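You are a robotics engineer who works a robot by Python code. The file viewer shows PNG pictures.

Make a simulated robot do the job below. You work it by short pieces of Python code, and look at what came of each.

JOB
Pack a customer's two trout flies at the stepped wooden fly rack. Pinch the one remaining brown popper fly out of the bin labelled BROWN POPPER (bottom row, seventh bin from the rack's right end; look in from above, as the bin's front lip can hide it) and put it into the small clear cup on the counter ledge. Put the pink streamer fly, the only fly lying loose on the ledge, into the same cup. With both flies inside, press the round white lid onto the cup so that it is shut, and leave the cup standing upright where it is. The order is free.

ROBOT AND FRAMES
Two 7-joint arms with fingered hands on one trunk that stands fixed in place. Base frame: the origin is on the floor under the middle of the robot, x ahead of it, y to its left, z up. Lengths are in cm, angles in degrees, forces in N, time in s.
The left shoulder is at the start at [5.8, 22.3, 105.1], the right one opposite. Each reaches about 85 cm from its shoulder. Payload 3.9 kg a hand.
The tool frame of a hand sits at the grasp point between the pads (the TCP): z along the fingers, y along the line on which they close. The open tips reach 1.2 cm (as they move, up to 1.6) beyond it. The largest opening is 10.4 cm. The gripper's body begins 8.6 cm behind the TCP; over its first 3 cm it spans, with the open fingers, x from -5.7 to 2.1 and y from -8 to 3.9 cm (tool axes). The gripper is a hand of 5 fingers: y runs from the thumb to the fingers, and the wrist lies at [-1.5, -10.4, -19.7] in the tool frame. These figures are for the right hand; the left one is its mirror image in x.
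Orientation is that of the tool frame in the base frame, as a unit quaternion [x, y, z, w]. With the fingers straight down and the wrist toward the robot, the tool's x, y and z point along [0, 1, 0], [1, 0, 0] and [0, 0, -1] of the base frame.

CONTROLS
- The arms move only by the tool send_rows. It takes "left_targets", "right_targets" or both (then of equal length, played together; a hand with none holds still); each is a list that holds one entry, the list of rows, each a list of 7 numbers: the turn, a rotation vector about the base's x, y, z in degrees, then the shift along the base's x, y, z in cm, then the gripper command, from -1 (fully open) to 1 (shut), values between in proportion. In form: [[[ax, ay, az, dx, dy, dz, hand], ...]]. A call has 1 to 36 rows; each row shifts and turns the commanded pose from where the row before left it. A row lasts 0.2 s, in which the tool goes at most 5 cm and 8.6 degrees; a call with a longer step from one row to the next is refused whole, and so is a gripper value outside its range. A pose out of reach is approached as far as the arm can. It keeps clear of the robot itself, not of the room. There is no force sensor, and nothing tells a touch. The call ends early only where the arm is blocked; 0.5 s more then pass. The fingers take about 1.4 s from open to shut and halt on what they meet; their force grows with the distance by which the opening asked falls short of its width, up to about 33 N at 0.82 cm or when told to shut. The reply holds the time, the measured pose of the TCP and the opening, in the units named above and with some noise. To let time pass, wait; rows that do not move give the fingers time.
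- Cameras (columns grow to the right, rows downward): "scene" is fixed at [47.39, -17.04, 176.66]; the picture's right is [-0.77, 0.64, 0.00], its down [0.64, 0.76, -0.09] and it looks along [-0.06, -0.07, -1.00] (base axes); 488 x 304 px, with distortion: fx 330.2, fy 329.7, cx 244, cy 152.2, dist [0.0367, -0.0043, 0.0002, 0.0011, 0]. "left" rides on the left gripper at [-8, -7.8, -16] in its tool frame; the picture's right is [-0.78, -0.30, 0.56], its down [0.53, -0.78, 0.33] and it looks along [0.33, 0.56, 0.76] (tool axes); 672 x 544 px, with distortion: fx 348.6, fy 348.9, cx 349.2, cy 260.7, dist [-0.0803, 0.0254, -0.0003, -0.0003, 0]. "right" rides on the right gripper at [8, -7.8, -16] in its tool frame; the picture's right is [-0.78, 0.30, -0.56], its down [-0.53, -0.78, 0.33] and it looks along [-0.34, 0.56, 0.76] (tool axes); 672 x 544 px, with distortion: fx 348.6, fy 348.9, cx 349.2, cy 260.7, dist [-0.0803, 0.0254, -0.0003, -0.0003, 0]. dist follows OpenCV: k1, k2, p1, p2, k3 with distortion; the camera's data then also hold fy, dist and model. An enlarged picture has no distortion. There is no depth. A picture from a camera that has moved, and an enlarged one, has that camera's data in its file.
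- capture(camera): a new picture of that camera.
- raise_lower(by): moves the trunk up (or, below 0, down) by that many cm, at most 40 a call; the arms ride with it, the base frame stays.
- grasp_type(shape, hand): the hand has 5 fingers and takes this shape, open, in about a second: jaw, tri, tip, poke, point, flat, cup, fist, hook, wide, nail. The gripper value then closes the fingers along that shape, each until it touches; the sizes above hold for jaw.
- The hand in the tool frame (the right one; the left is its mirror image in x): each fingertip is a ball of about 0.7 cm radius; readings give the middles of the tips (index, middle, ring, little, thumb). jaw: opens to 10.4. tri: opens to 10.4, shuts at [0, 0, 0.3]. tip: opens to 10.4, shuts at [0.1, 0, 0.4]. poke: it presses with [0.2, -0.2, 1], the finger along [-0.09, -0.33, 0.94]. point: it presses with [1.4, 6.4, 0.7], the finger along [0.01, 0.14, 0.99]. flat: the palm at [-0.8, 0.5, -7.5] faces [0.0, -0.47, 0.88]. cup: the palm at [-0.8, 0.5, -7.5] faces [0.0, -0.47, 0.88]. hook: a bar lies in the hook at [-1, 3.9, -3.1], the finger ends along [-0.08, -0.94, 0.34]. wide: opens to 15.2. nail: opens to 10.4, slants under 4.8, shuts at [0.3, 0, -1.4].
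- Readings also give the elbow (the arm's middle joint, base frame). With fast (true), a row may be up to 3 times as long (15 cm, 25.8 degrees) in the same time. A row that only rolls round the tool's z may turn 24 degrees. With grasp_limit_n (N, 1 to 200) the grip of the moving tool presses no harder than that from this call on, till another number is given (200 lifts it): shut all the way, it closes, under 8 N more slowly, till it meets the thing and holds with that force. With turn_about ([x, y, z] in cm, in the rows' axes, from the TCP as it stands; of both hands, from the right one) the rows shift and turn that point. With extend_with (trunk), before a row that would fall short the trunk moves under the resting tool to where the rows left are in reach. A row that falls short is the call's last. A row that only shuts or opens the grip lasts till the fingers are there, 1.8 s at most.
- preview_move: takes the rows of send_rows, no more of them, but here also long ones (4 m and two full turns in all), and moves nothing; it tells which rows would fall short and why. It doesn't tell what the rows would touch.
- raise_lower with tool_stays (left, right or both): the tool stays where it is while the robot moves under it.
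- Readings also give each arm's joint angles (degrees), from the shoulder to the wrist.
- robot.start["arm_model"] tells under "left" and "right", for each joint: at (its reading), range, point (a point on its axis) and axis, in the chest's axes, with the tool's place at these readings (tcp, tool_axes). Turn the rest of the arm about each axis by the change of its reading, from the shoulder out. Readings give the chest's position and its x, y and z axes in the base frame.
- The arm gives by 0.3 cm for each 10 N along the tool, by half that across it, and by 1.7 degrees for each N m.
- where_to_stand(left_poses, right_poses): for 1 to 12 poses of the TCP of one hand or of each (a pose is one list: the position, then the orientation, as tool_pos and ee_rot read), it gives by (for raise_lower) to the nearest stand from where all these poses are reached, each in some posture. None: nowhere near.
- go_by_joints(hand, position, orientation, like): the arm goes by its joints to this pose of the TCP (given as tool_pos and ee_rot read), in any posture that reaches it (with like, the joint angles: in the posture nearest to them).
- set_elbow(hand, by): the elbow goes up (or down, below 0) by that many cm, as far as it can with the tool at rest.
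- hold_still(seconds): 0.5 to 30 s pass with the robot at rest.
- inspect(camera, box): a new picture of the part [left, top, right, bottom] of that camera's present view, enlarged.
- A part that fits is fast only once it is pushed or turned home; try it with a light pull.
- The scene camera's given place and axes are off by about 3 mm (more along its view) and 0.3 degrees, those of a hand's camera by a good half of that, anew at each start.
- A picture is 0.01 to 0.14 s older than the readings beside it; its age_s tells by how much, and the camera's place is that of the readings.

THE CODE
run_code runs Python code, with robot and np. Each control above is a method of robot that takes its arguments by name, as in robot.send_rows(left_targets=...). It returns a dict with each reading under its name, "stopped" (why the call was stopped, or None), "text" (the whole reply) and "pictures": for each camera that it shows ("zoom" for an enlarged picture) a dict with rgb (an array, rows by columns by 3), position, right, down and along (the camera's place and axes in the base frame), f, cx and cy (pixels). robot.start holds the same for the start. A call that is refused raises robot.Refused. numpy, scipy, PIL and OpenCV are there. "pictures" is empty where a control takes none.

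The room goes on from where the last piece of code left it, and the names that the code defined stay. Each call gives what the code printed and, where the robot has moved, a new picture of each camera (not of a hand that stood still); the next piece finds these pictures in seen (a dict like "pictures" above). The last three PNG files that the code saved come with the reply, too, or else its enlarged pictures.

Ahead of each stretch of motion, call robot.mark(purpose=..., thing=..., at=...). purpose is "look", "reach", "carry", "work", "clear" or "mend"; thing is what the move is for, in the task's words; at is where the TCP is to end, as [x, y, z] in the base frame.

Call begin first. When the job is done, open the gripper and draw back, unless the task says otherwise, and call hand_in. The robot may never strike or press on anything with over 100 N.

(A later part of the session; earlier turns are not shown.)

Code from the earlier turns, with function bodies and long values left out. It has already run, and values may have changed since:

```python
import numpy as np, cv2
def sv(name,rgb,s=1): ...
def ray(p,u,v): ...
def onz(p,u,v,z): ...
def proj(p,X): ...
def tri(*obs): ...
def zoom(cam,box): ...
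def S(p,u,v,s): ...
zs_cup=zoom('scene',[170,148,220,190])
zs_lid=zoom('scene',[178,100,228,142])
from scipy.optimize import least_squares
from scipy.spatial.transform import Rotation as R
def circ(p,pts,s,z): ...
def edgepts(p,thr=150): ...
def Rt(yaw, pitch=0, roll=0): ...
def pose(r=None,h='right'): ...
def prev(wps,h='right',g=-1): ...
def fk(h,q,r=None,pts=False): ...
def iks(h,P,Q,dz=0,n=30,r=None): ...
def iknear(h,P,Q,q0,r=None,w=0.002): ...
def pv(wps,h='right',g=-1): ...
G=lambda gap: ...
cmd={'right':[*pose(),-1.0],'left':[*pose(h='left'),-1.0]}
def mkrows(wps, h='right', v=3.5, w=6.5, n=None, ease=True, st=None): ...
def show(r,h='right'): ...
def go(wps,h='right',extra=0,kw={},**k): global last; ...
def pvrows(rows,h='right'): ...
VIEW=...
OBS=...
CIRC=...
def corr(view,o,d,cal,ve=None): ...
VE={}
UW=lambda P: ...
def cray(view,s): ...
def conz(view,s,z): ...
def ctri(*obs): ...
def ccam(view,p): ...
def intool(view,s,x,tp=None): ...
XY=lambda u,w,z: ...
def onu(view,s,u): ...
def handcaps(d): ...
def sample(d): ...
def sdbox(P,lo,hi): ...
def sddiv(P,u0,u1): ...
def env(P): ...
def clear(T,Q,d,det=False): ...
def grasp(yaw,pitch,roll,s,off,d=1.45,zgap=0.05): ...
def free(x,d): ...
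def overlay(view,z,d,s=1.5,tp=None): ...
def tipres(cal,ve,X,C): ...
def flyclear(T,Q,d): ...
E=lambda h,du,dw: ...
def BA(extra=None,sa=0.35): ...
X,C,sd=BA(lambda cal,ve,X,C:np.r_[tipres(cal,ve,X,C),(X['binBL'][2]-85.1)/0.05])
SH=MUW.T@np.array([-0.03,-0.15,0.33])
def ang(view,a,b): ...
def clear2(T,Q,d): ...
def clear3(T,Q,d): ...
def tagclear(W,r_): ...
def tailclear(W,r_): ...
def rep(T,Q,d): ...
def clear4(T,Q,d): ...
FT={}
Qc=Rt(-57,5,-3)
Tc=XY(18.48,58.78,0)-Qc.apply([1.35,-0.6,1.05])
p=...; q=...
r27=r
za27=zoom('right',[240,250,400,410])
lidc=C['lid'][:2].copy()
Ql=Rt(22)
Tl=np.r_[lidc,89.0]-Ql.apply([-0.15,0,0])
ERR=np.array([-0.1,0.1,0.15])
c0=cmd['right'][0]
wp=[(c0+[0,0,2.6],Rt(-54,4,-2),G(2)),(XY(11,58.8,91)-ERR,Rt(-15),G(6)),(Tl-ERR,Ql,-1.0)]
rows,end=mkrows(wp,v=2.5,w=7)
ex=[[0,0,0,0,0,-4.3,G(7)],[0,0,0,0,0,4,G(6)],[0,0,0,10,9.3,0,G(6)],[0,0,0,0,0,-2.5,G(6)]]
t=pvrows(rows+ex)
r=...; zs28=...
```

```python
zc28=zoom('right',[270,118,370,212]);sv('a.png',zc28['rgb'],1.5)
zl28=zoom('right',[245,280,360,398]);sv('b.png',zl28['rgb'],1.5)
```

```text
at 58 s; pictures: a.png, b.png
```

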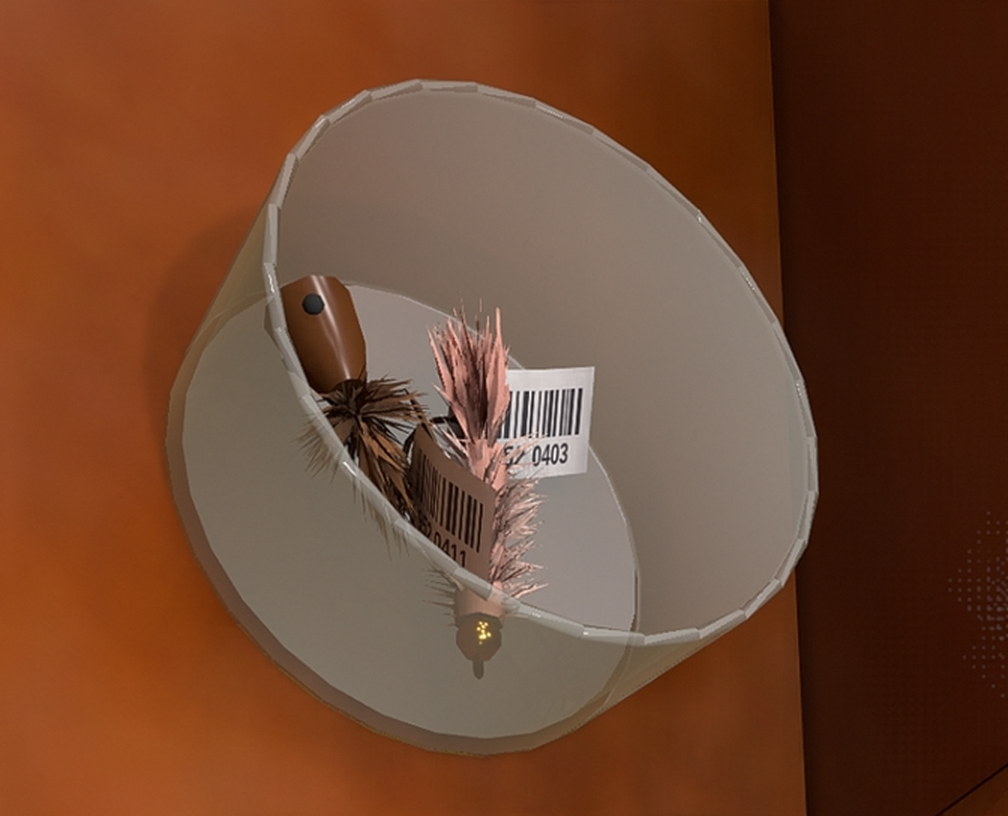

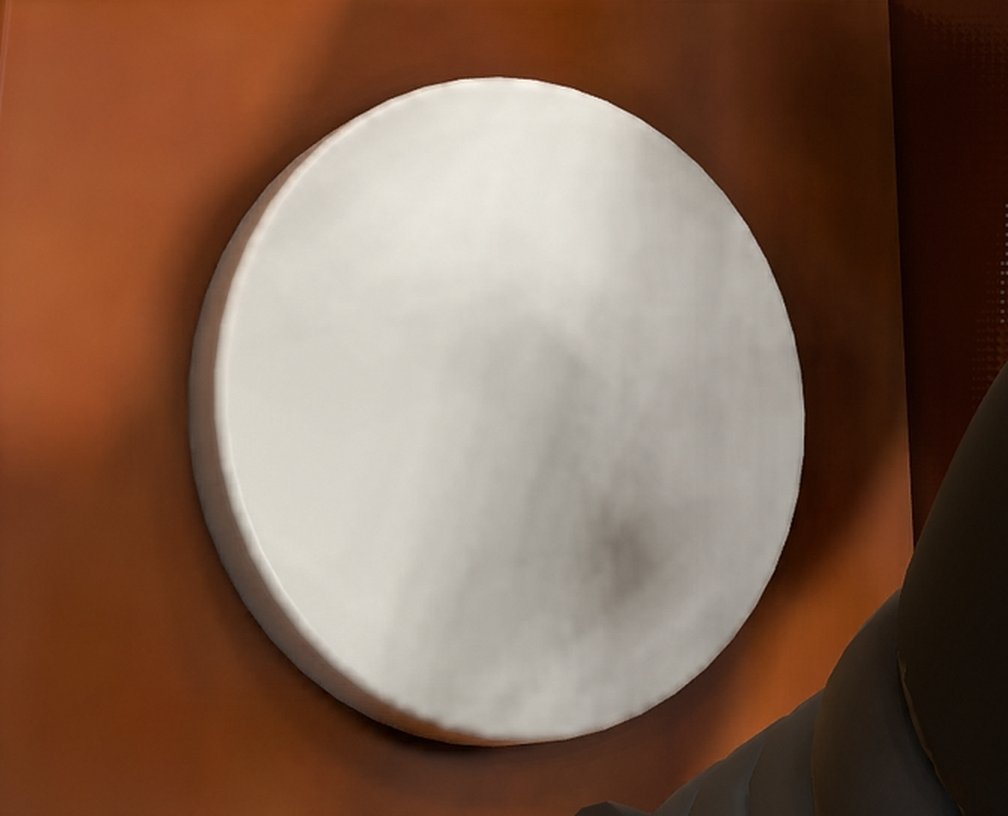

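```python
rim28=[(418,84),(476,87),(535,103),(595,131),(651,170),(702,217),(745,268),(779,324),(801,382),(812,439),(813,494),(803,543),(780,583),(746,613),(699,634),(643,640),(582,632),(518,611),(456,576),(397,528),(346,469),(305,404),(279,335),(269,268),(273,208),(291,156),(323,117),(367,94)]
lid28=[(500,77),(570,88),(640,118),(700,165),(750,228),(785,305),(803,395),(799,480),(776,565),(735,637),(680,691),(615,728),(545,741),(470,733),(400,708),(335,662),(280,595),(242,520),(220,440),(217,360),(231,280),(265,205),(320,143),(380,104),(440,84)]
CIRC['rim'].append(('r28',zc28,rim28,1.5));CIRC['lid'].append(('r28',zl28,lid28,1.5))
rim27=[(471,71),(519,80),(565,102),(605,132),(637,173),(682,317),(682,372),(673,425),(527,571),(491,577),(440,574),(389,561),(341,528),(302,488),(269,437),(247,379),(240,317),(246,256),(263,199),(293,147),(331,109),(373,84),(421,71)]
CIRC['rim'].append(('r27',za27,rim27,1.5))
OBS['bead2']=[('r27',S(za27,541,359,1.5)),('r28',S(zc28,479,637,1.5)),('s',S(zs28,473,183,2))]
OBS['peye3']=[('r27',S(za27,305,446,1.5)),('r28',S(zc28,313,304,1.5)),('s',S(zs28,569,368,2))]
OBS['tagA2']=[('r27',S(za27,313,169,1.5)),('r28',S(zc28,595,366,1.5)),('s',S(zs28,373,395,2))]
X,C,sd=BA(lambda cal,ve,X,C:np.r_[tipres(cal,ve,X,C),(X['binBL'][2]-85.1)/0.08]);print(C,sd[3],UW(X['binBL']))
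print({k:VE[k] for k in ('r6','r8','r27','r28')})
print('popper tag top',ctri(('r28',S(zc28,497,491,1.5)),('r27',S(za27,599,404,1.5))))
def ccirc(view,p,pts,s,z,r_=None):
    Y=np.array([conz(view,S(p,u,v,s),z) for u,v in pts])[:,:2]
    o=least_squares(lambda q:np.linalg.norm(Y-q[:2],axis=1)-(r_ or q[2]),[*Y.mean(0),3]);return o.x,round(float(np.std(o.fun)),3)
lidbot=[(189,400),(196,320),(218,250),(197,480),(222,560),(265,635),(325,692),(390,727)]
for z in (83.5,83.6,83.7,83.8):
    print(z,np.mean([np.linalg.norm(conz('r28',S(zl28,u,v,1.5),z)[:2]-C['lid'][:2]) for u,v in lidbot]))
for k in CIRC:
    for v,p_,pts,s in CIRC[k]: print(k,v,ccirc(v,p_,pts,s,C[k][2]))
```

```text
cost 95.0948447156112 537 {'scene': array([ 0.34,  0.05,  0.36, -0.12,  0.02,  0.19]), 'left': array([-0.  , -0.32, -0.48,  0.02,  0.09, -0.05]), 'right': array([ 0.06, -0.24, -0.2 ,  0.11,  0.07, -0.1 ])}
{'rim': array([ 55.14, -29.  ,  86.37,   2.87]), 'lid': array([ 45.16, -38.25,  84.42,   3.18])} {'rim': array([0.04, 0.04, 0.07, 0.01]), 'lid': array([0.05, 0.05, 0.07, 0.01])} [28.87 72.6  84.99]
{'r6': array([-0.1 , -0.  ,  0.1 , -0.07,  0.11,  0.05]), 'r8': array([ 0.06, -0.01, -0.01, -0.03, -0.07,  0.01]), 'r27': array([ 0.04,  0.01,  0.  , -0.01, -0.03,  0.02]), 'r28': array([ 0.04,  0.01,  0.05,  0.05, -0.04,  0.03])}
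popper tag top (array([ 53.48, -29.83,  86.41]), [0.04, 0.04])
83.5 3.146307733902417
83.6 3.176958907852341
83.7 3.2078334432868614
83.8 3.2389260608677013
rim r0 (array([ 55.17, -29.  ,   2.87]), 0.01)
rim s (array([ 55.19, -28.95,   2.85]), 0.013)
rim r6 (array([ 55.16, -28.98,   2.87]), 0.011)
rim r8 (array([ 55.13, -29.  ,   2.85]), 0.009)
rim r28 (array([ 55.12, -29.02,   2.9 ]), 0.019)
rim r27 (array([ 55.12, -29.01,   2.86]), 0.017)
lid r0 (array([ 45.14, -38.27,   3.16]), 0.009)
lid s (array([ 45.17, -38.26,   3.18]), 0.011)
lid r6 (array([ 45.16, -38.25,   3.17]), 0.02)
lid r28 (array([ 45.17, -38.24,   3.19]), 0.017)
at 58 s; pictures: none, as the robot has not moved
```

```python
lidc=C['lid'][:2].copy();ERR=np.array([-0.06,0.17,0.2])
Tl=np.r_[lidc,84.9]-Ql.apply([-0.1,0,0])
robot.mark(purpose='reach',thing='round white lid',at=list(map(float,Tl)))
r=go([(Tl+[0,0,1.8]-ERR,Ql,G(7.6)),(Tl-ERR,Ql,G(7.4))],v=0.9)
r29=r;VIEW['r29']=('right',pose(r29));p,q=pose()
for i in (0,1,4): W=p+q.apply(r['right_fingertips'][i]);print(UW(W),np.linalg.norm(W[:2]-lidc))
za29=zoom('right',[240,230,440,440]);sv('a.png',za29['rgb'],1.5)
```

```text
t 59.8 stopped None pos [ 45.08 -38.34  85.  ] err [-0.11 -0.01  0.3 ] [-0.29 -0.22 -0.24] gap 7.41
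 tips [[0.93, 4.47, 0.41], [-0.9, 4.44, 0.46], [-2.56, -0.75, -5.46], [-3.67, -0.76, -6.18], [0.02, -4.5, 0.26]] q [108.8, 89.9, -99.9, 116.7, 85.5, -52.5, 6.4] elbow [7.94, -54.97, 105.46] chest [1.88, -0.21, 105.85]
[ 9.24 59.9  84.59] 4.4482513472601966
[ 8.49 61.57 84.55] 4.435118266225911
[ 0.64 57.19 84.73] 4.609214534655591
at 60 s; pictures: scene, right, a.png
```

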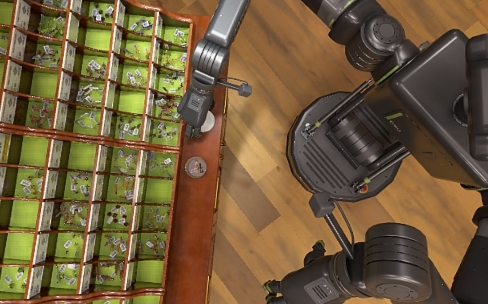

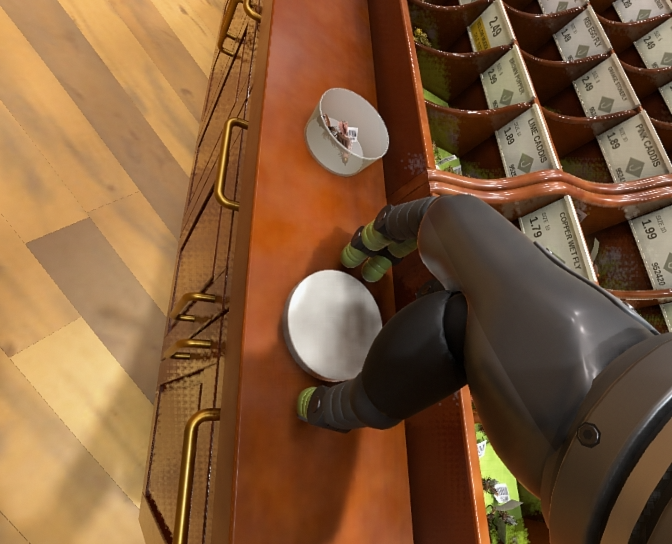

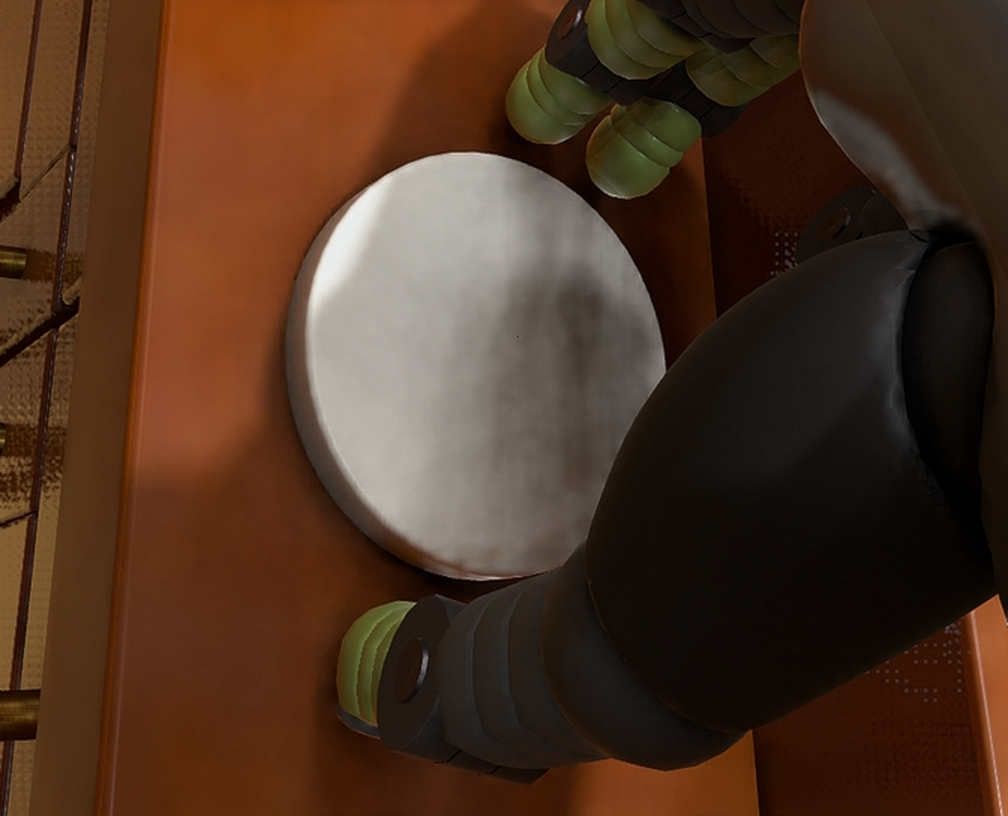

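```python
Ql=Rt(22,-1.0)
r=go([(cmd['right'][0]+[0.08,0.04,-0.21],Ql,G(6.9))],n=2)
p,q=pose()
for i in (0,1,4): W=p+q.apply(r['right_fingertips'][i]);print(UW(W),np.linalg.norm(W[:2]-lidc))
zt=[(p+q.apply(r['right_fingertips'][i]))[2] for i in (0,1,4)]
if max(zt)<84.56:
    r=robot.send_rows(right_targets=[[[0,0,0,0,0,0,1.0]]],grasp_limit_n=6);last=r;cmd['right'][2]=1.0;show(r)
r30=r;VIEW['r30']=('right',pose(r30));p,q=pose()
for i in (0,1,4): W=p+q.apply(r['right_fingertips'][i]);print(UW(W),np.linalg.norm(W[:2]-lidc))
za30=zoom('right',[240,230,440,440]);sv('a.png',za30['rgb'],1.5)
```

```text
t 60.7 stopped None pos [ 45.2  -38.17  84.67] err [-0.07  0.12  0.18] [-0.22  0.13 -0.24] gap 6.75
 tips [[0.86, 4.13, 0.38], [-0.9, 4.2, 0.41], [-2.56, -0.75, -5.46], [-3.67, -0.76, -6.18], [0.01, -4.19, 0.26]] q [108.4, 90.1, -100.2, 116.8, 85.1, -51.1, 6.4] elbow [7.47, -55.08, 104.88] chest [1.88, -0.21, 105.84]
[ 9.11 59.79 84.35] 4.299599725150608
[ 8.48 61.44 84.32] 4.351877135870296
[ 1.13 57.29 84.35] 4.121669318708076
t 61.7 stopped None pos [ 45.2  -38.16  84.69] err [-0.07  0.13  0.2 ] [-0.22  0.13 -0.24] gap 5.9
 tips [[0.85, 3.68, 0.36], [-0.94, 3.7, 0.35], [-2.49, -0.68, -5.66], [-3.66, -0.76, -6.43], [0.03, -3.71, 0.3]] q [108.4, 90.1, -100.1, 116.8, 85.1, -51.1, 6.4] elbow [7.47, -55.08, 104.88] chest [1.87, -0.21, 105.85]
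[ 8.7  59.62 84.38] 3.8644593513702605
[ 8.01 61.27 84.39] 3.8720669133902987
[ 1.58 57.46 84.34] 3.638221155201706
at 62 s; pictures: scene, right, a.png
```

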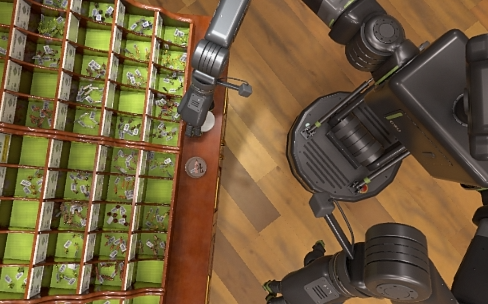

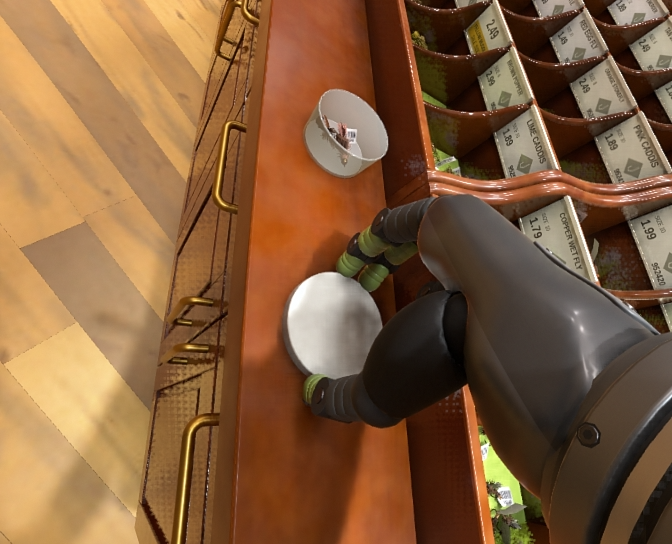

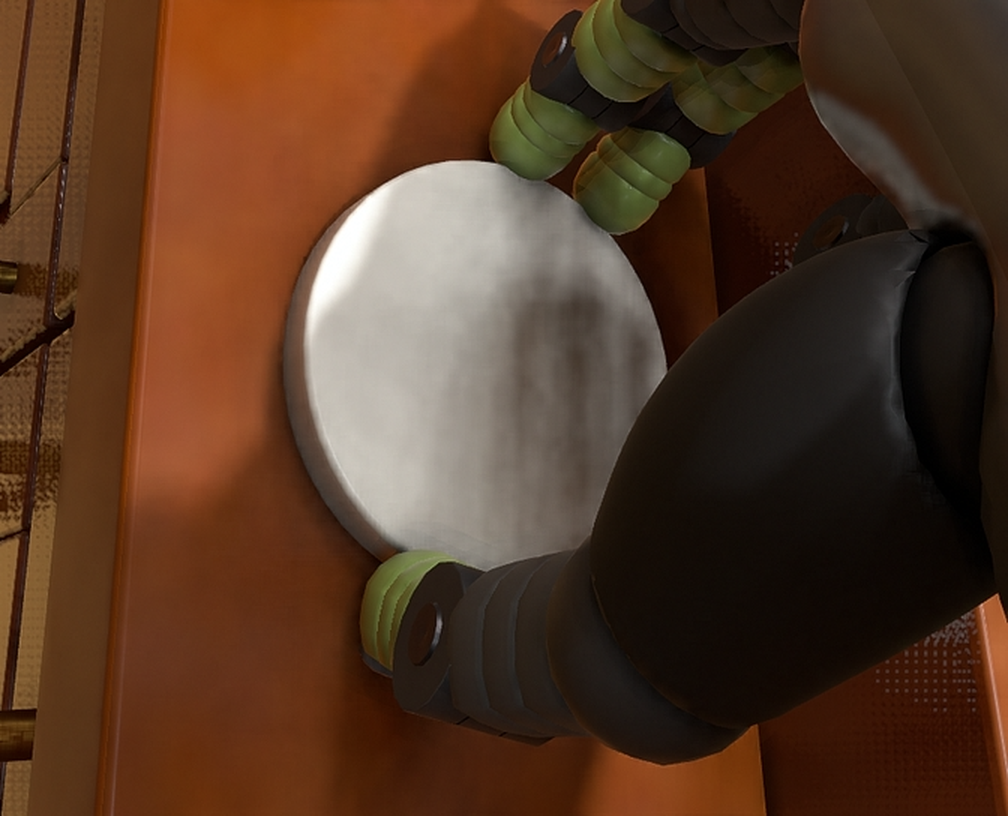

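```python
zl30=zoom('right',[272,258,392,388])
dz=[0.15,0.3,0.5,0.5]
robot.mark(purpose='carry',thing='round white lid',at=list(map(float,cmd['right'][0]+[0,0,sum(dz)])))
r=robot.send_rows(right_targets=[[[0,0,0,0,0,d_,1.0] for d_ in dz]]);last=r;cmd['right'][0]=cmd['right'][0]+[0,0,sum(dz)];show(r)
r31=r;VIEW['r31']=('right',pose(r31))
zl31=zoom('right',[272,258,392,388]);sv('a.png',zl30['rgb'],1.5);sv('b.png',zl31['rgb'],1.5)
zs31=zoom('scene',[178,98,228,144]);sv('c.png',zs31['rgb'],2)
```

```text
t 62.9 stopped None pos [ 45.13 -38.15  86.17] err [-0.14  0.14  0.23] [-0.19 -0.03 -0.24] gap 5.78
 tips [[0.85, 3.68, 0.36], [-0.94, 3.64, 0.4], [-2.46, -0.61, -6.44], [-3.69, -0.58, -7.0], [0.03, -3.71, 0.3]] q [109.4, 90.3, -98.5, 116.9, 86.4, -53.5, 6.2] elbow [7.78, -54.91, 105.21] chest [1.88, -0.22, 105.84]
at 63 s; pictures: scene, right, a.png, b.png, c.png
```

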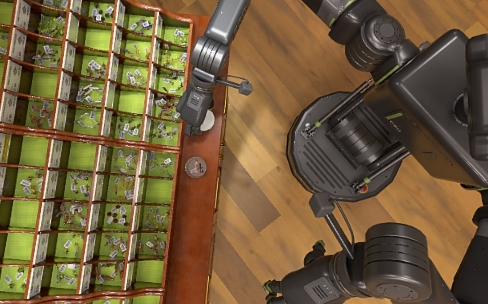

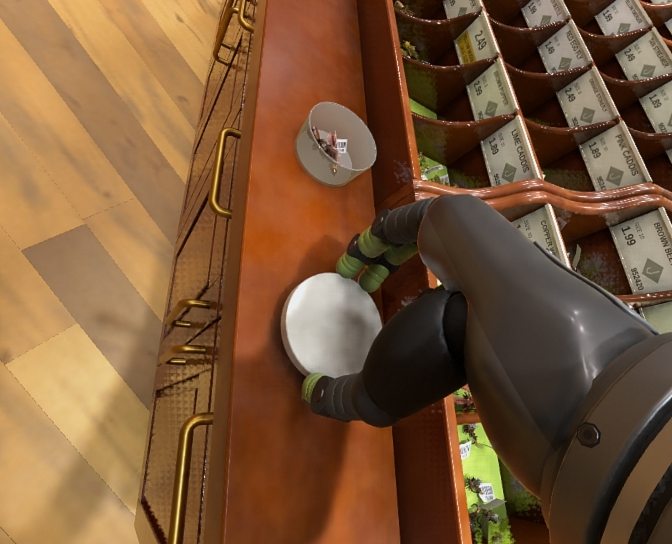

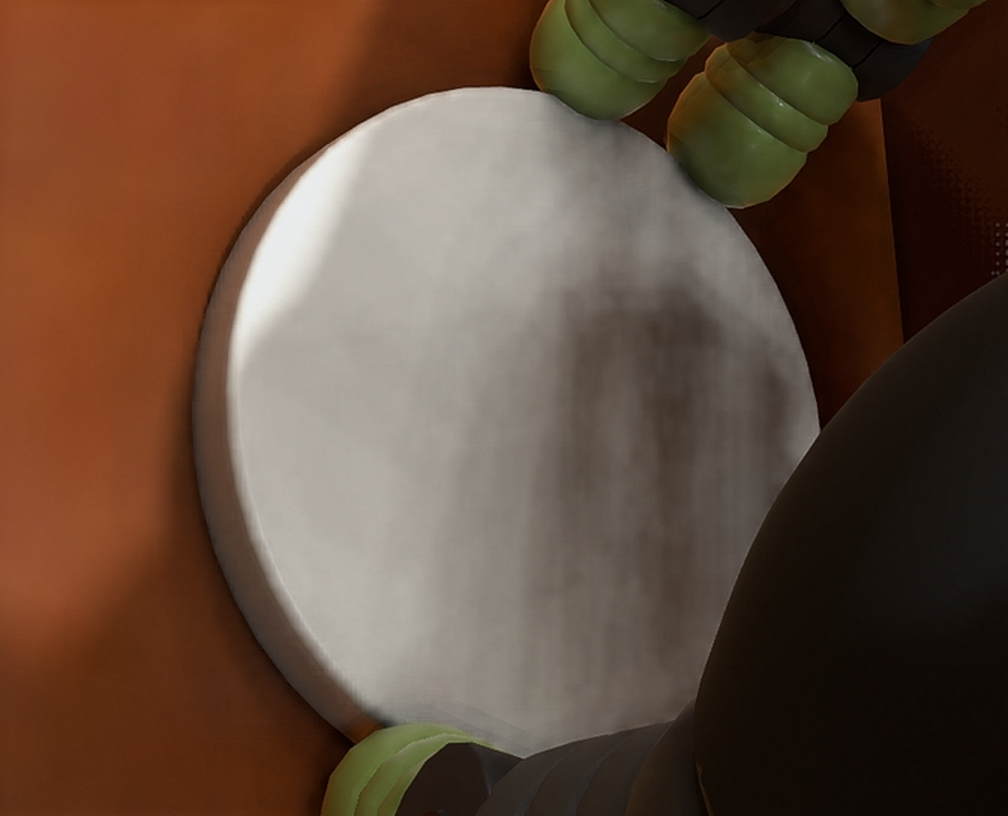

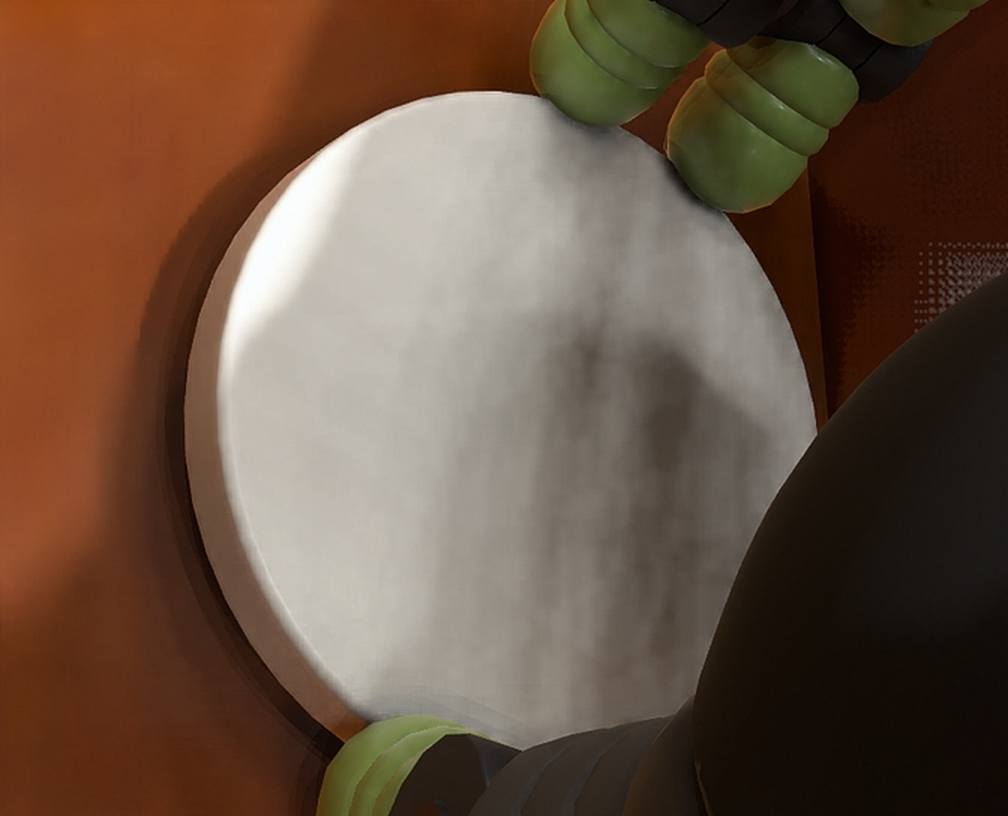

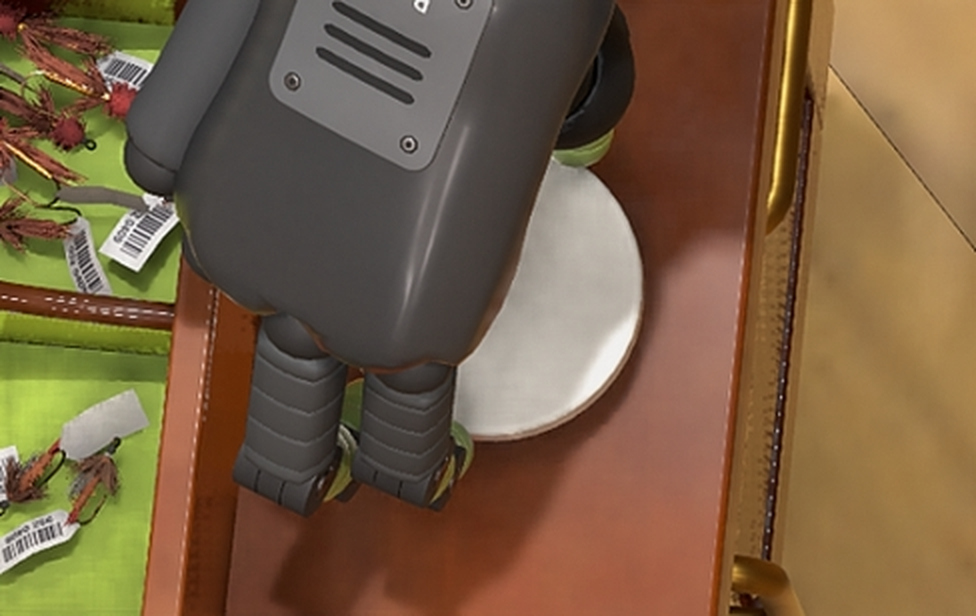

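```python
from scipy.ndimage import map_coordinates, gaussian_filter
def circ3(c,n,r_,a):
    n=np.array(n)/np.linalg.norm(n);e1=np.cross([0,1,0],n);e1/=np.linalg.norm(e1);e2=np.cross(n,e1)
    return np.array(c)+r_*(np.outer(np.cos(a),e1)+np.outer(np.sin(a),e2))
def lidfit(view,z,c0,n0=(0,0,1),r_=3.18,free_tilt=True,search=10,out=None):
    cz=ccam(view,z);g=gaussian_filter(z['rgb'][...,2].astype(float),0.8)
    x=np.r_[c0,np.array(n0)[:2]/n0[2]]
    a=np.linspace(0,2*np.pi,180,endpoint=False)
    for it,sr in enumerate((search,5,3)):
        uv=proj(cz,circ3(x[:3],[x[3],x[4],1],r_,a));t=np.roll(uv,-1,0)-np.roll(uv,1,0);nr=np.c_[t[:,1],-t[:,0]];nr/=np.linalg.norm(nr,axis=1)[:,None]
        nr*=np.sign(((uv-uv.mean(0))*nr).sum(1))[:,None]
        s=np.arange(-sr,sr+.01,.25);pts=[]
        for i in range(len(a)):
            L=uv[i]+np.outer(s,nr[i]);v=map_coordinates(g,[L[:,1],L[:,0]],order=1);dv=-np.gradient(v);k=dv.argmax()
            ins=(uv[i]-nr[i]*(sr+4)).round().astype(int)
            if not(0<=ins[0]<g.shape[1] and 0<=ins[1]<g.shape[0]):continue
            px=z['rgb'][ins[1],ins[0]].astype(float)
            if dv[k]>2.5 and 1<k<len(s)-2 and px.min()>85 and px.max()-px.min()<45: pts.append(L[k])
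        pts=np.array(pts);rays=[ray(cz,*p_) for p_ in pts];o=rays[0][0];D=np.array([d_ for _,d_ in rays])
        def f(y):
            n=np.array([y[3],y[4],1]);Y=o+D*(((y[:3]-o)@n)/(D@n))[:,None]
            return np.r_[(np.linalg.norm(Y-y[:3],axis=1)-r_)/0.015,(y[3:]-np.array(n0)[:2]/n0[2])/(0.05 if free_tilt else 1e-4)]
        s_=least_squares(f,x,loss='cauchy');x=s_.x
    if out:
        im=np.ascontiguousarray(z['rgb']).copy()
        for p_ in pts: cv2.circle(im,tuple(int(round(k)) for k in p_),1,(255,0,0),-1)
        sv(out,im,1.5)
    return x[:3],np.degrees(x[3:]),len(pts),round(float(np.median(np.abs(s_.fun[:-2]))*.015),3)
print('r28',lidfit('r28',zl28,C['lid'][:3]))
f30=lidfit('r30',zl30,C['lid'][:3]);print('r30',f30)
f31=lidfit('r31',zl31,C['lid'][:3]+[0,0.05,1.45],out='a.png');print('r31',f31)
for v,f_ in (('r30',f30),('r31',f31)):
    p,q=VIEW[v][1];print(v,q.inv().apply(f_[0]-p))
```

```text
r28 (array([ 45.11, -38.21,  84.51]), array([-0.16,  0.13]), 178, 0.004)
r30 (array([ 45.13, -38.3 ,  84.37]), array([-0.18,  0.19]), 102, 0.004)
r31 (array([ 45.61, -38.42,  84.92]), array([-1.83,  4.88]), 86, 0.008)
r30 [-0.1  -0.12  0.32]
r31 [-0.42  0.32  1.25]
at 63 s; pictures: a.png
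```

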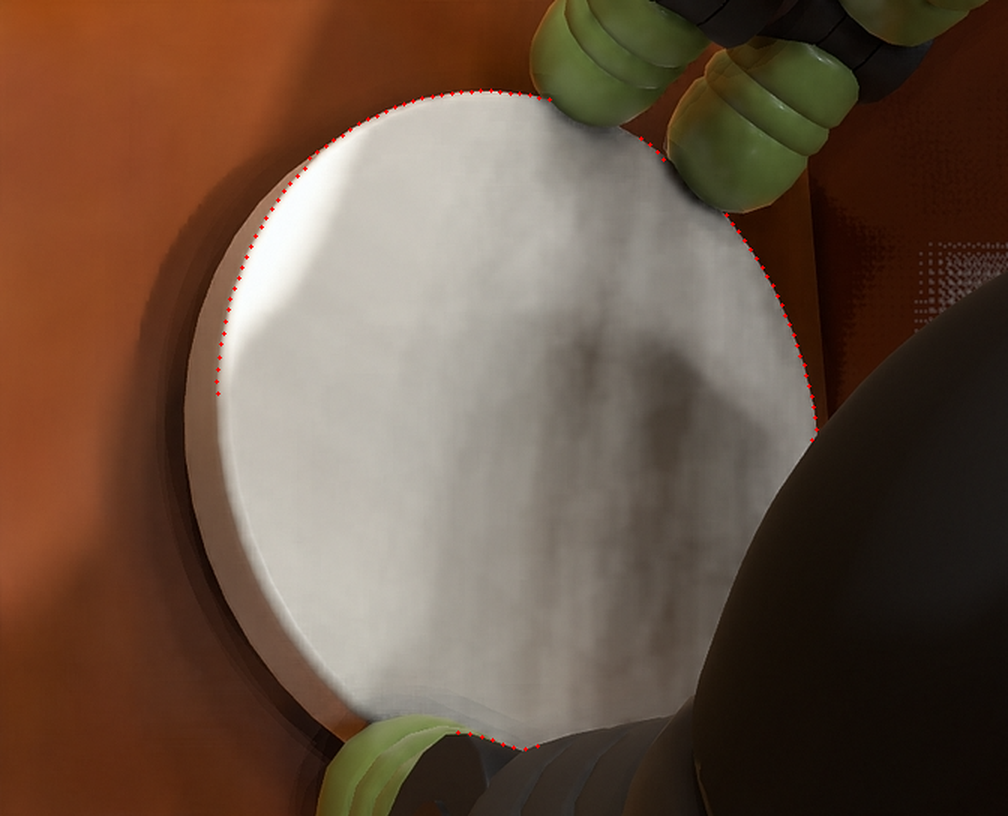

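```python
def lidfit(view,z,c0,n0=(0,0,1),r_=3.18,free_tilt=True,search=9,out=None,ok=lambda u,v:True,thr=1.0):
    cz=ccam(view,z);g=gaussian_filter(z['rgb'][...,2].astype(float),0.8)
    x=np.r_[c0,np.array(n0)[:2]/n0[2]]
    a=np.linspace(0,2*np.pi,180,endpoint=False)
    for it,sr in enumerate((search,5,3)):
        uv=proj(cz,circ3(x[:3],[x[3],x[4],1],r_,a));t=np.roll(uv,-1,0)-np.roll(uv,1,0);nr=np.c_[t[:,1],-t[:,0]];nr/=np.linalg.norm(nr,axis=1)[:,None]
        nr*=np.sign(((uv-uv.mean(0))*nr).sum(1))[:,None]
        s=np.arange(-sr,sr+.01,.25);pts=[]
        for i in range(len(a)):
            if not ok(*(uv[i]*1.5)): continue
            L=uv[i]+np.outer(s,nr[i]);v=map_coordinates(g,[L[:,1],L[:,0]],order=3);dv=-np.gradient(v);k=dv.argmax()
            if dv[k]>thr and 1<k<len(s)-2: pts.append(L[k])
        pts=np.array(pts);rays=[ray(cz,*p_) for p_ in pts];o=rays[0][0];D=np.array([d_ for _,d_ in rays])
        def f(y):
            n=np.array([y[3],y[4],1]);Y=o+D*(((y[:3]-o)@n)/(D@n))[:,None]
            return np.r_[(np.linalg.norm(Y-y[:3],axis=1)-r_)/0.015,(y[3:]-np.array(n0)[:2]/n0[2])/(0.05 if free_tilt else 1e-4)]
        s_=least_squares(f,x,loss='soft_l1');x=s_.x
    if out:
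        im=np.ascontiguousarray(z['rgb']).copy()
        for p_ in pts: cv2.circle(im,tuple(int(round(k)) for k in p_),1,(255,0,0),-1)
        sv(out,im,1.5)
    return x[:3],np.degrees(x[3:]),len(pts),round(float(np.median(np.abs(s_.fun[:-2]))*.015),3)
okf=lambda u,v: v<690 and not(u>525 and v<230) and not(u>600 and v>415)
f30=lidfit('r30',zl30,C['lid'][:3],ok=okf);print('r30',f30)
p,q=VIEW['r31'][1]
f31=lidfit('r31',zl31,p+q.apply([-.08,-.12,.35]),ok=okf,out='a.png');print('r31',f31)
print('r31 level',lidfit('r31',zl31,p+q.apply([-.08,-.12,.35]),ok=okf,free_tilt=False))
for v,f_ in (('r30',f30),('r31',f31)):
    p,q=VIEW[v][1];print(v,q.inv().apply(f_[0]-p))
```

```text
r30 (array([ 45.14, -38.3 ,  84.36]), array([-0.23,  0.19]), 87, 0.003)
r31 (array([ 45.02, -38.36,  85.67]), array([-0.97,  1.22]), 86, 0.002)
r31 level (array([ 44.85, -38.34,  85.93]), array([-0.,  0.]), 85, 0.008)
r30 [-0.11 -0.11  0.33]
r31 [-0.16 -0.19  0.5 ]
at 63 s; pictures: a.png
```

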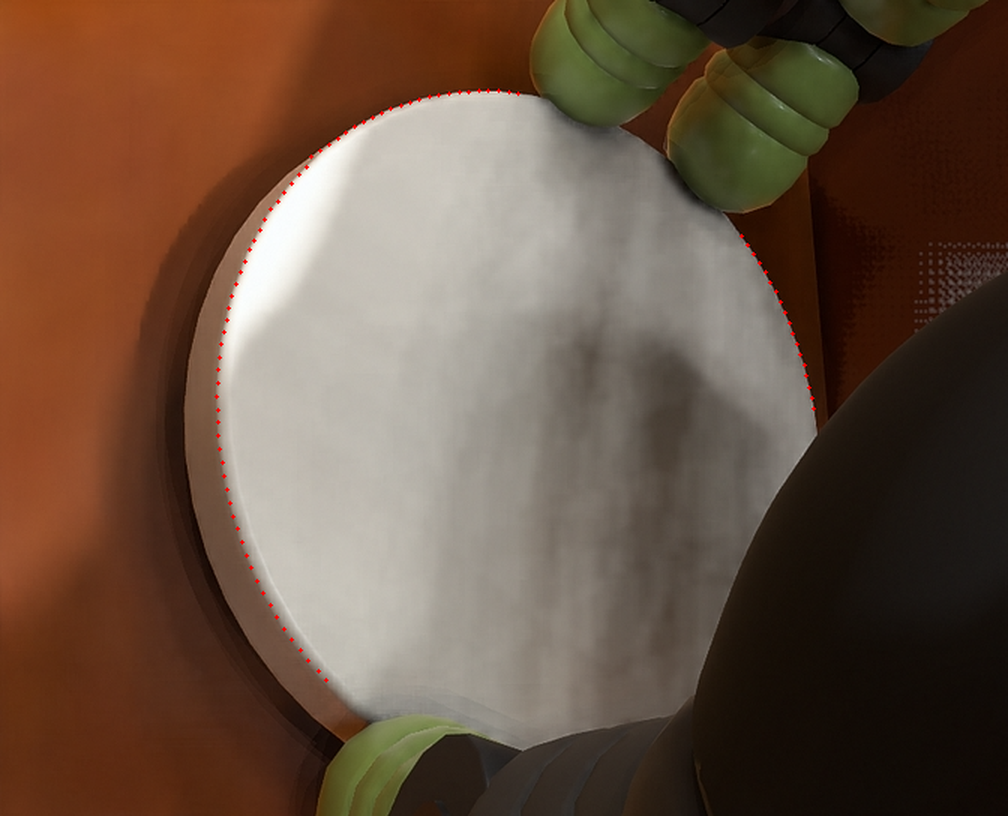

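```python
LT=np.array([-0.12,-0.2,0.45]);cupc=C['rim'][:2].copy()
Qp=R.from_rotvec(np.radians([0.9,0.7,0]))*Ql
ERR=np.array([-0.1,0.13,0.2])
Tp=np.r_[cupc,86.37+0.4+0.8]-Qp.apply(LT)
c0=cmd['right'][0]
wp=[(c0+XY(1.5,0.05,2.0),Qp,None),(Tp+XY(-6,-0.2,0.9)-ERR,Qp,None),(Tp+XY(-0.8,0,0.6)-ERR,Qp,None),(Tp-ERR,Qp,None)]
rows,end=mkrows(wp,v=1.8)
p=c0+ERR
for rw in rows: p=p+rw[3:6];print(UW(p))
t=pvrows(rows+[[0,0,0,0,0,-1.5,1.0]]);print(t)
if t.startswith('every'):
    robot.mark(purpose='carry',thing='round white lid',at=list(map(float,Tp)))
    r=go(wp,v=1.8)
    r32=r;VIEW['r32']=('right',pose(r32));p,q=pose()
    zl32=zoom('right',[272,258,392,388])
    f32=lidfit('r32',zl32,p+q.apply(LT),ok=okf,out='a.png');print(f32,q.inv().apply(f32[0]-p),'cup',cupc)
    zw32=zoom('right',[240,245,400,400]);sv('b.png',zw32['rgb'],1.5)
    zs32=zoom('scene',[172,145,222,190]);sv('c.png',zs32['rgb'],2)
```

```text
[ 5.33 58.93 86.86]
[ 6.2  58.96 88.01]
[ 7.64 59.02 88.45]
[ 9.44 59.11 88.73]
[11.36 59.21 88.89]
[13.2  59.3  88.92]
[15.05 59.38 88.88]
[16.85 59.45 88.75]
[18.15 59.48 88.53]
[18.71 59.47 88.02]
every row is in reach
t 65.3 stopped None pos [ 55.3  -28.96  88.  ] err [-0.08 -0.    0.18] [ 0.15 -0.32 -0.23] gap 5.85
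 tips [[0.93, 3.5, 0.36], [-0.94, 3.64, 0.4], [-2.55, -0.41, -6.5], [-3.64, -0.5, -6.95], [-0.06, -3.7, 0.29]] q [114.1, 65.9, -103.2, 104.4, 84.2, -52.0, 20.5] elbow [20.76, -51.54, 108.46] chest [2.25, -0.14, 105.51]
(array([ 55.25, -29.05,  87.54]), array([-0.86, -0.63]), 84, 0.003) [-0.08 -0.09  0.46] cup [ 55.14 -29.  ]
at 65 s; pictures: scene, right, a.png, b.png, c.png
```

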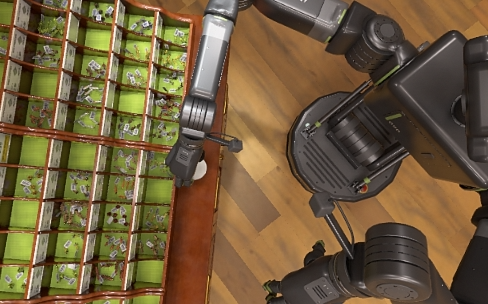

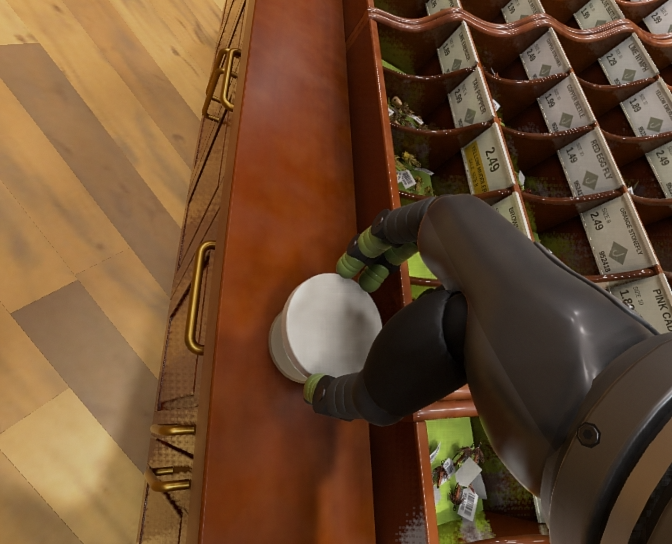

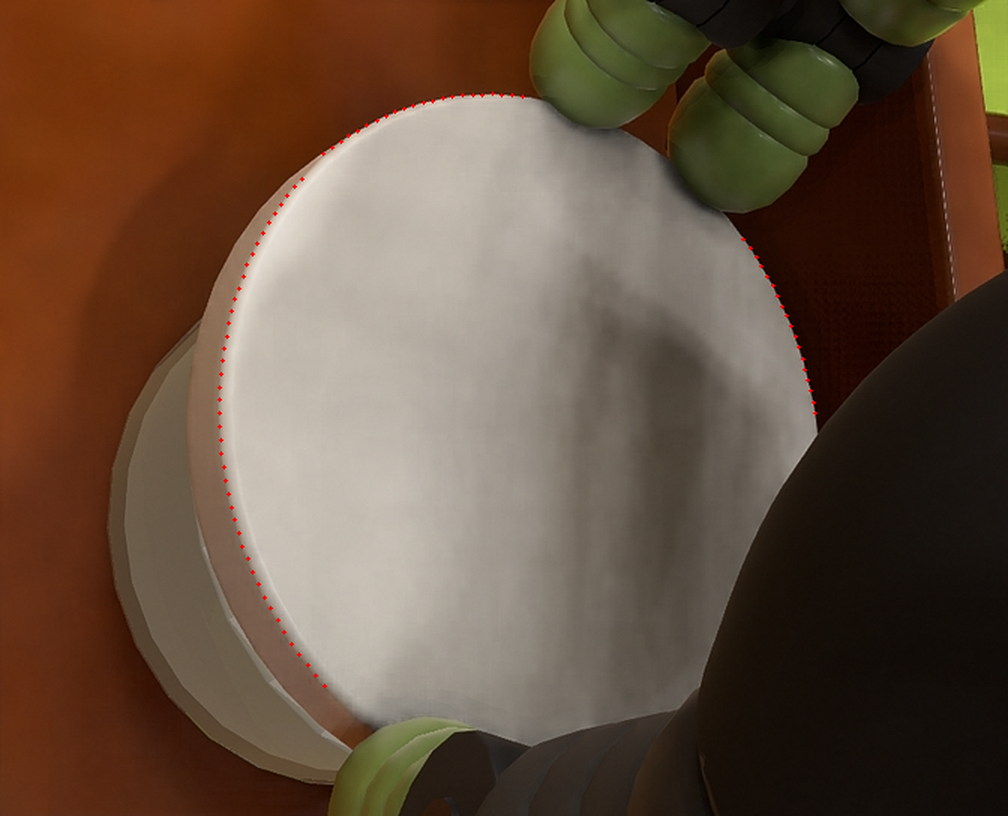

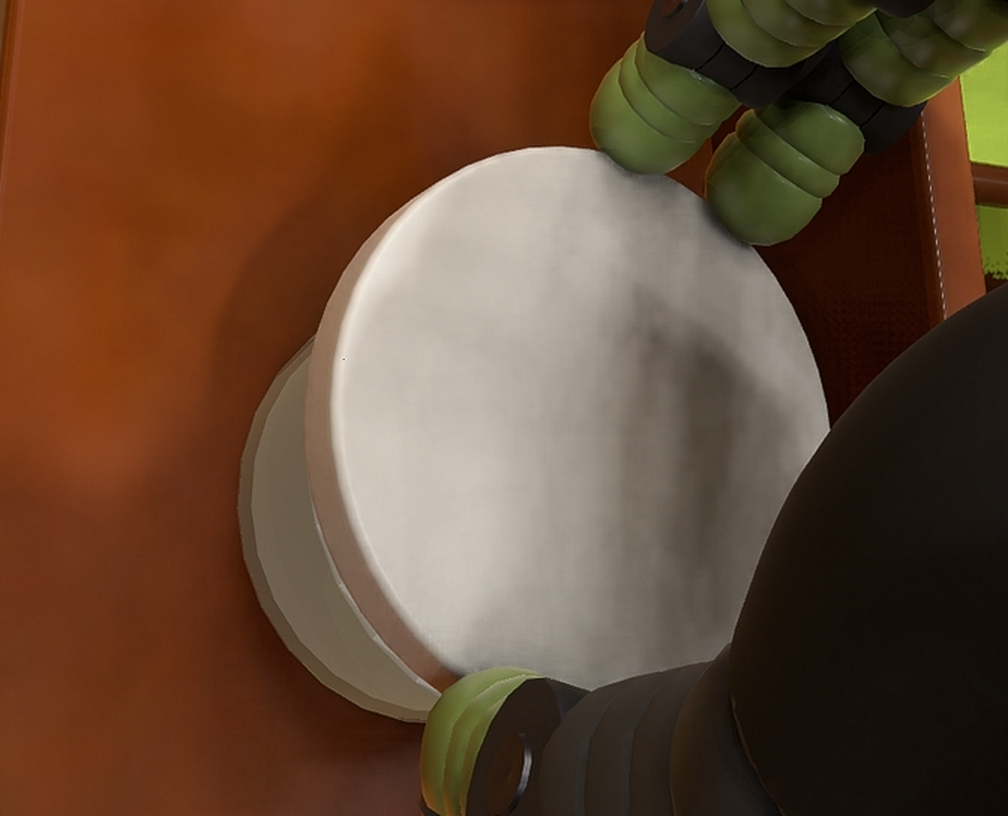

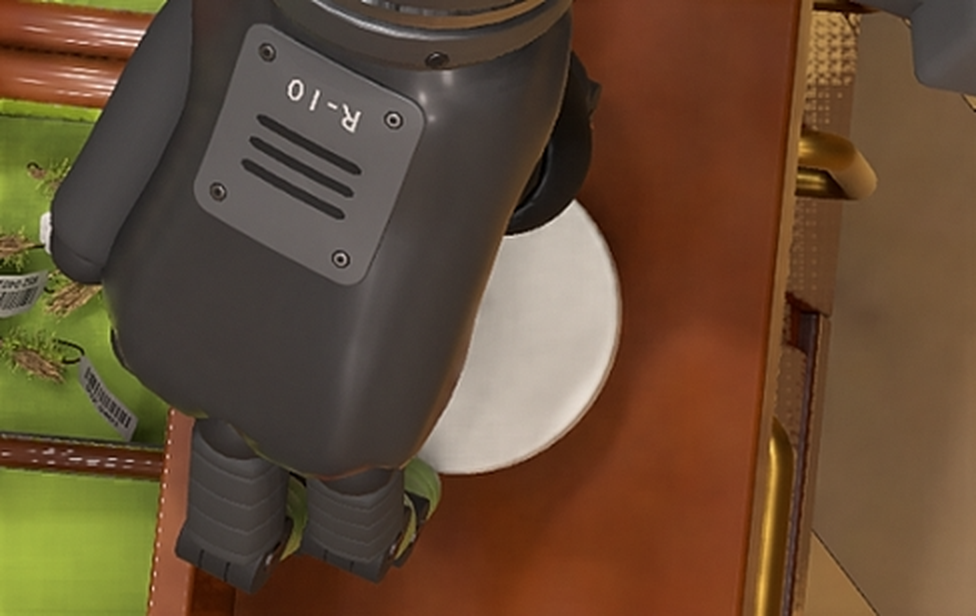

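```python
oks=lambda u,v:(u*2/1.5>445 and v*2/1.5>425) or (u*2/1.5>590 and v*2/1.5>220)
cz=ccam('s',zs32);g=gaussian_filter(zs32['rgb'][...,2].astype(float),0.6)
def sil(view,z,c,r_,ok,sr=6):
    cz=ccam(view,z);g=gaussian_filter(z['rgb'][...,2].astype(float),0.6);a=np.linspace(0,2*np.pi,120,endpoint=False)
    uv=proj(cz,circ3(c,[0,0,1],r_,a));nr=uv-uv.mean(0);nr/=np.linalg.norm(nr,axis=1)[:,None];s=np.arange(-sr,sr+.01,.1);pts=[]
    for i in range(len(a)):
        if not ok(*(uv[i]*1.5)):continue
        L=uv[i]+np.outer(s,nr[i]);dv=-np.gradient(map_coordinates(g,[L[:,1],L[:,0]],order=3));pts.append(L[dv.argmax()])
    return pts
pts=sil('s',zs32,f32[0],3.18,oks)
print('lid scene',ccirc('s',zs32,pts,1,87.5,3.18),ccirc('s',zs32,pts,1,87.5))
pts0=sil('s',zs_lid,C['lid'][:3],3.18,lambda u,v:u*2/1.5>470 and v*2/1.5>220)
print('lid at start, same arc',ccirc('s',zs_lid,pts0,1,84.38,3.18),C['lid'])
rs=[(460+179*np.cos(a),294+179*np.sin(a)) for a in np.linspace(0,6,8)]
print('cup scene',ccirc('s',zs28,rs,2,86.37))
base32=[(200,320),(160,360),(128,415),(109,490),(108,530),(117,590),(143,655),(185,712),(235,755),(290,777),(330,784)]
base28=[(175,385),(166,440),(178,515),(208,580),(255,645),(315,700),(385,738),(465,756),(535,748),(585,725)]
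for z in (83.6,): print('base r32',ccirc('r32',zl32,base32,1.5,z),'r28',ccirc('r28',zc28,base28,1.5,z),ccirc('r32',zl32,base32,1.5,z,2.58),ccirc('r28',zc28,base28,1.5,z,2.58))
rim32=[(203,552),(230,620),(273,683),(330,738)]
print([np.linalg.norm(conz('r32',S(zl32,u,v,1.5),86.37)[:2]-cupc).round(2) for u,v in rim32])
bot32=[(236,243),(205,315),(189,400),(190,480),(205,555),(235,622),(280,685),(335,735)]
for z in (86.7,86.75,86.8): print('lid bottom',z,ccirc('r32',zl32,bot32,1.5,z,3.18))
```

```text
lid scene (array([ 55.25, -28.93,   3.  ]), 0.036) (array([ 55.28, -29.  ,   3.24]), 0.034)
lid at start, same arc (array([ 45.16, -38.26,   3.  ]), 0.003) [ 45.16 -38.25  84.42   3.18]
cup scene (array([ 55.01, -29.03,   2.88]), 0.014)
base r32 (array([ 55.11, -29.16,   2.61]), 0.005) r28 (array([ 55.08, -29.05,   2.6 ]), 0.01) (array([ 55.07, -29.14,   3.  ]), 0.01) (array([ 55.06, -29.06,   3.  ]), 0.012)
[np.float64(2.88), np.float64(2.91), np.float64(2.93), np.float64(2.96)]
lid bottom 86.7 (array([ 55.3 , -29.08,   3.  ]), 0.014)
lid bottom 86.75 (array([ 55.28, -29.08,   3.  ]), 0.014)
lid bottom 86.8 (array([ 55.25, -29.07,   3.  ]), 0.014)
at 65 s; pictures: none, as the robot has not moved
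```

```python
for z_ in (zs_cup,zs28):
    pts=sil('s',z_,C['rim'][:3],2.9,lambda u,v:True);print('cup',ccirc('s',z_,pts,1,86.37))
oks2=lambda u,v:(450<u*2/1.5 and v*2/1.5>440) or (u*2/1.5>585 and v*2/1.5>225)
pts=np.array(sil('s',zs32,f32[0],3.18,oks2,4));print('lid',ccirc('s',zs32,pts,1,87.52,3.18),ccirc('s',zs32,pts,1,87.52))
im=np.ascontiguousarray(zs32['rgb']).copy();im=cv2.resize(im,None,fx=2,fy=2,interpolation=cv2.INTER_CUBIC)
for p_ in pts: cv2.circle(im,tuple(int(round(k*2+.5)) for k in p_),1,(255,0,0),-1)
sv('a.png',im)
```

```text
cup (array([ 55.2 , -28.96,   2.89]), 0.012)
cup (array([ 55.03, -29.05,   2.89]), 0.012)
lid (array([ 55.26, -28.93,   3.  ]), 0.036) (array([ 55.29, -29.03,   3.26]), 0.032)
at 65 s; pictures: a.png
```

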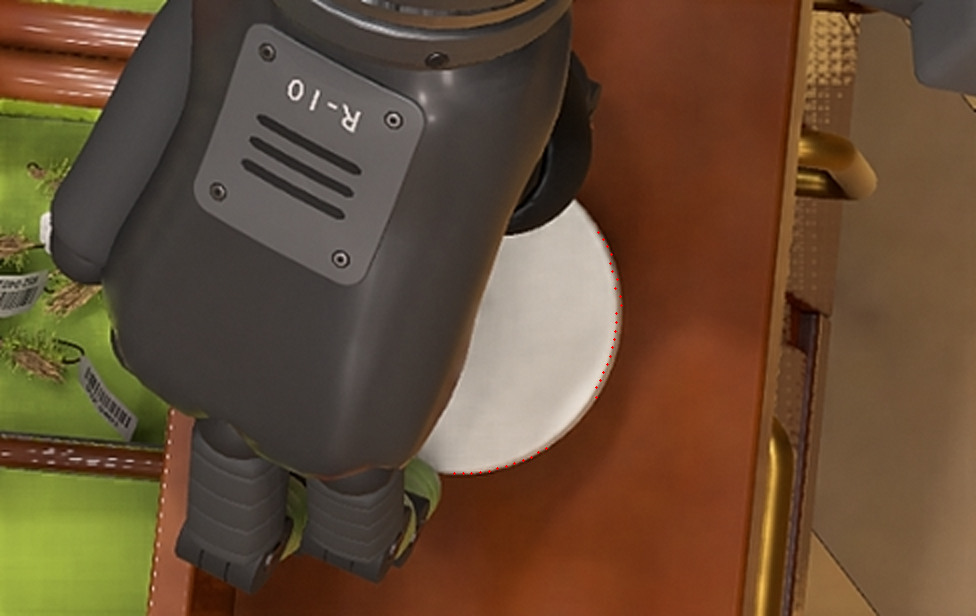

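```python
cupc=np.array([55.06,-29.08])
Qp=R.from_rotvec(np.radians([-0.3,0.5,0]))*Qp
c0=cmd['right'][0].copy()
robot.mark(purpose='carry',thing='round white lid',at=list(map(float,c0+[-.17,-.08,-.75])))
r=go([(c0+[-0.17,-0.08,-0.15],Qp,None),(c0+[-0.17,-0.08,-0.75],Qp,None)],n=5)
def lidlook(name):
    global zl_,f_
    VIEW[name]=('right',pose(last));p,q=pose()
    zl_=zoom('right',[272,258,392,388])
    f_=lidfit(name,zl_,p+q.apply(LT),ok=okf,out='a.png');print(f_,q.inv().apply(f_[0]-p),'cup',cupc)
    zs_=zoom('scene',[172,145,222,190]);sv('c.png',zs_['rgb'],2);return zl_,zs_
zl33,zs33=lidlook('r33')
```

```text
t 66.8 stopped None pos [ 55.18 -28.89  87.26] err [-0.03  0.15  0.19] [-0.31  0.11 -0.22] gap 5.78
 tips [[0.87, 3.61, 0.37], [-0.94, 3.64, 0.4], [-2.55, -0.41, -6.5], [-3.64, -0.5, -6.95], [0.17, -3.74, 0.25]] q [113.5, 65.6, -103.5, 104.4, 83.7, -52.3, 20.6] elbow [20.76, -51.2, 108.23] chest [2.24, -0.13, 105.51]
(array([ 55.  , -29.04,  86.8 ]), array([-0.01,  1.01]), 87, 0.002) [-0.08 -0.22  0.46] cup [ 55.06 -29.08]
at 67 s; pictures: scene, right, a.png, c.png
```

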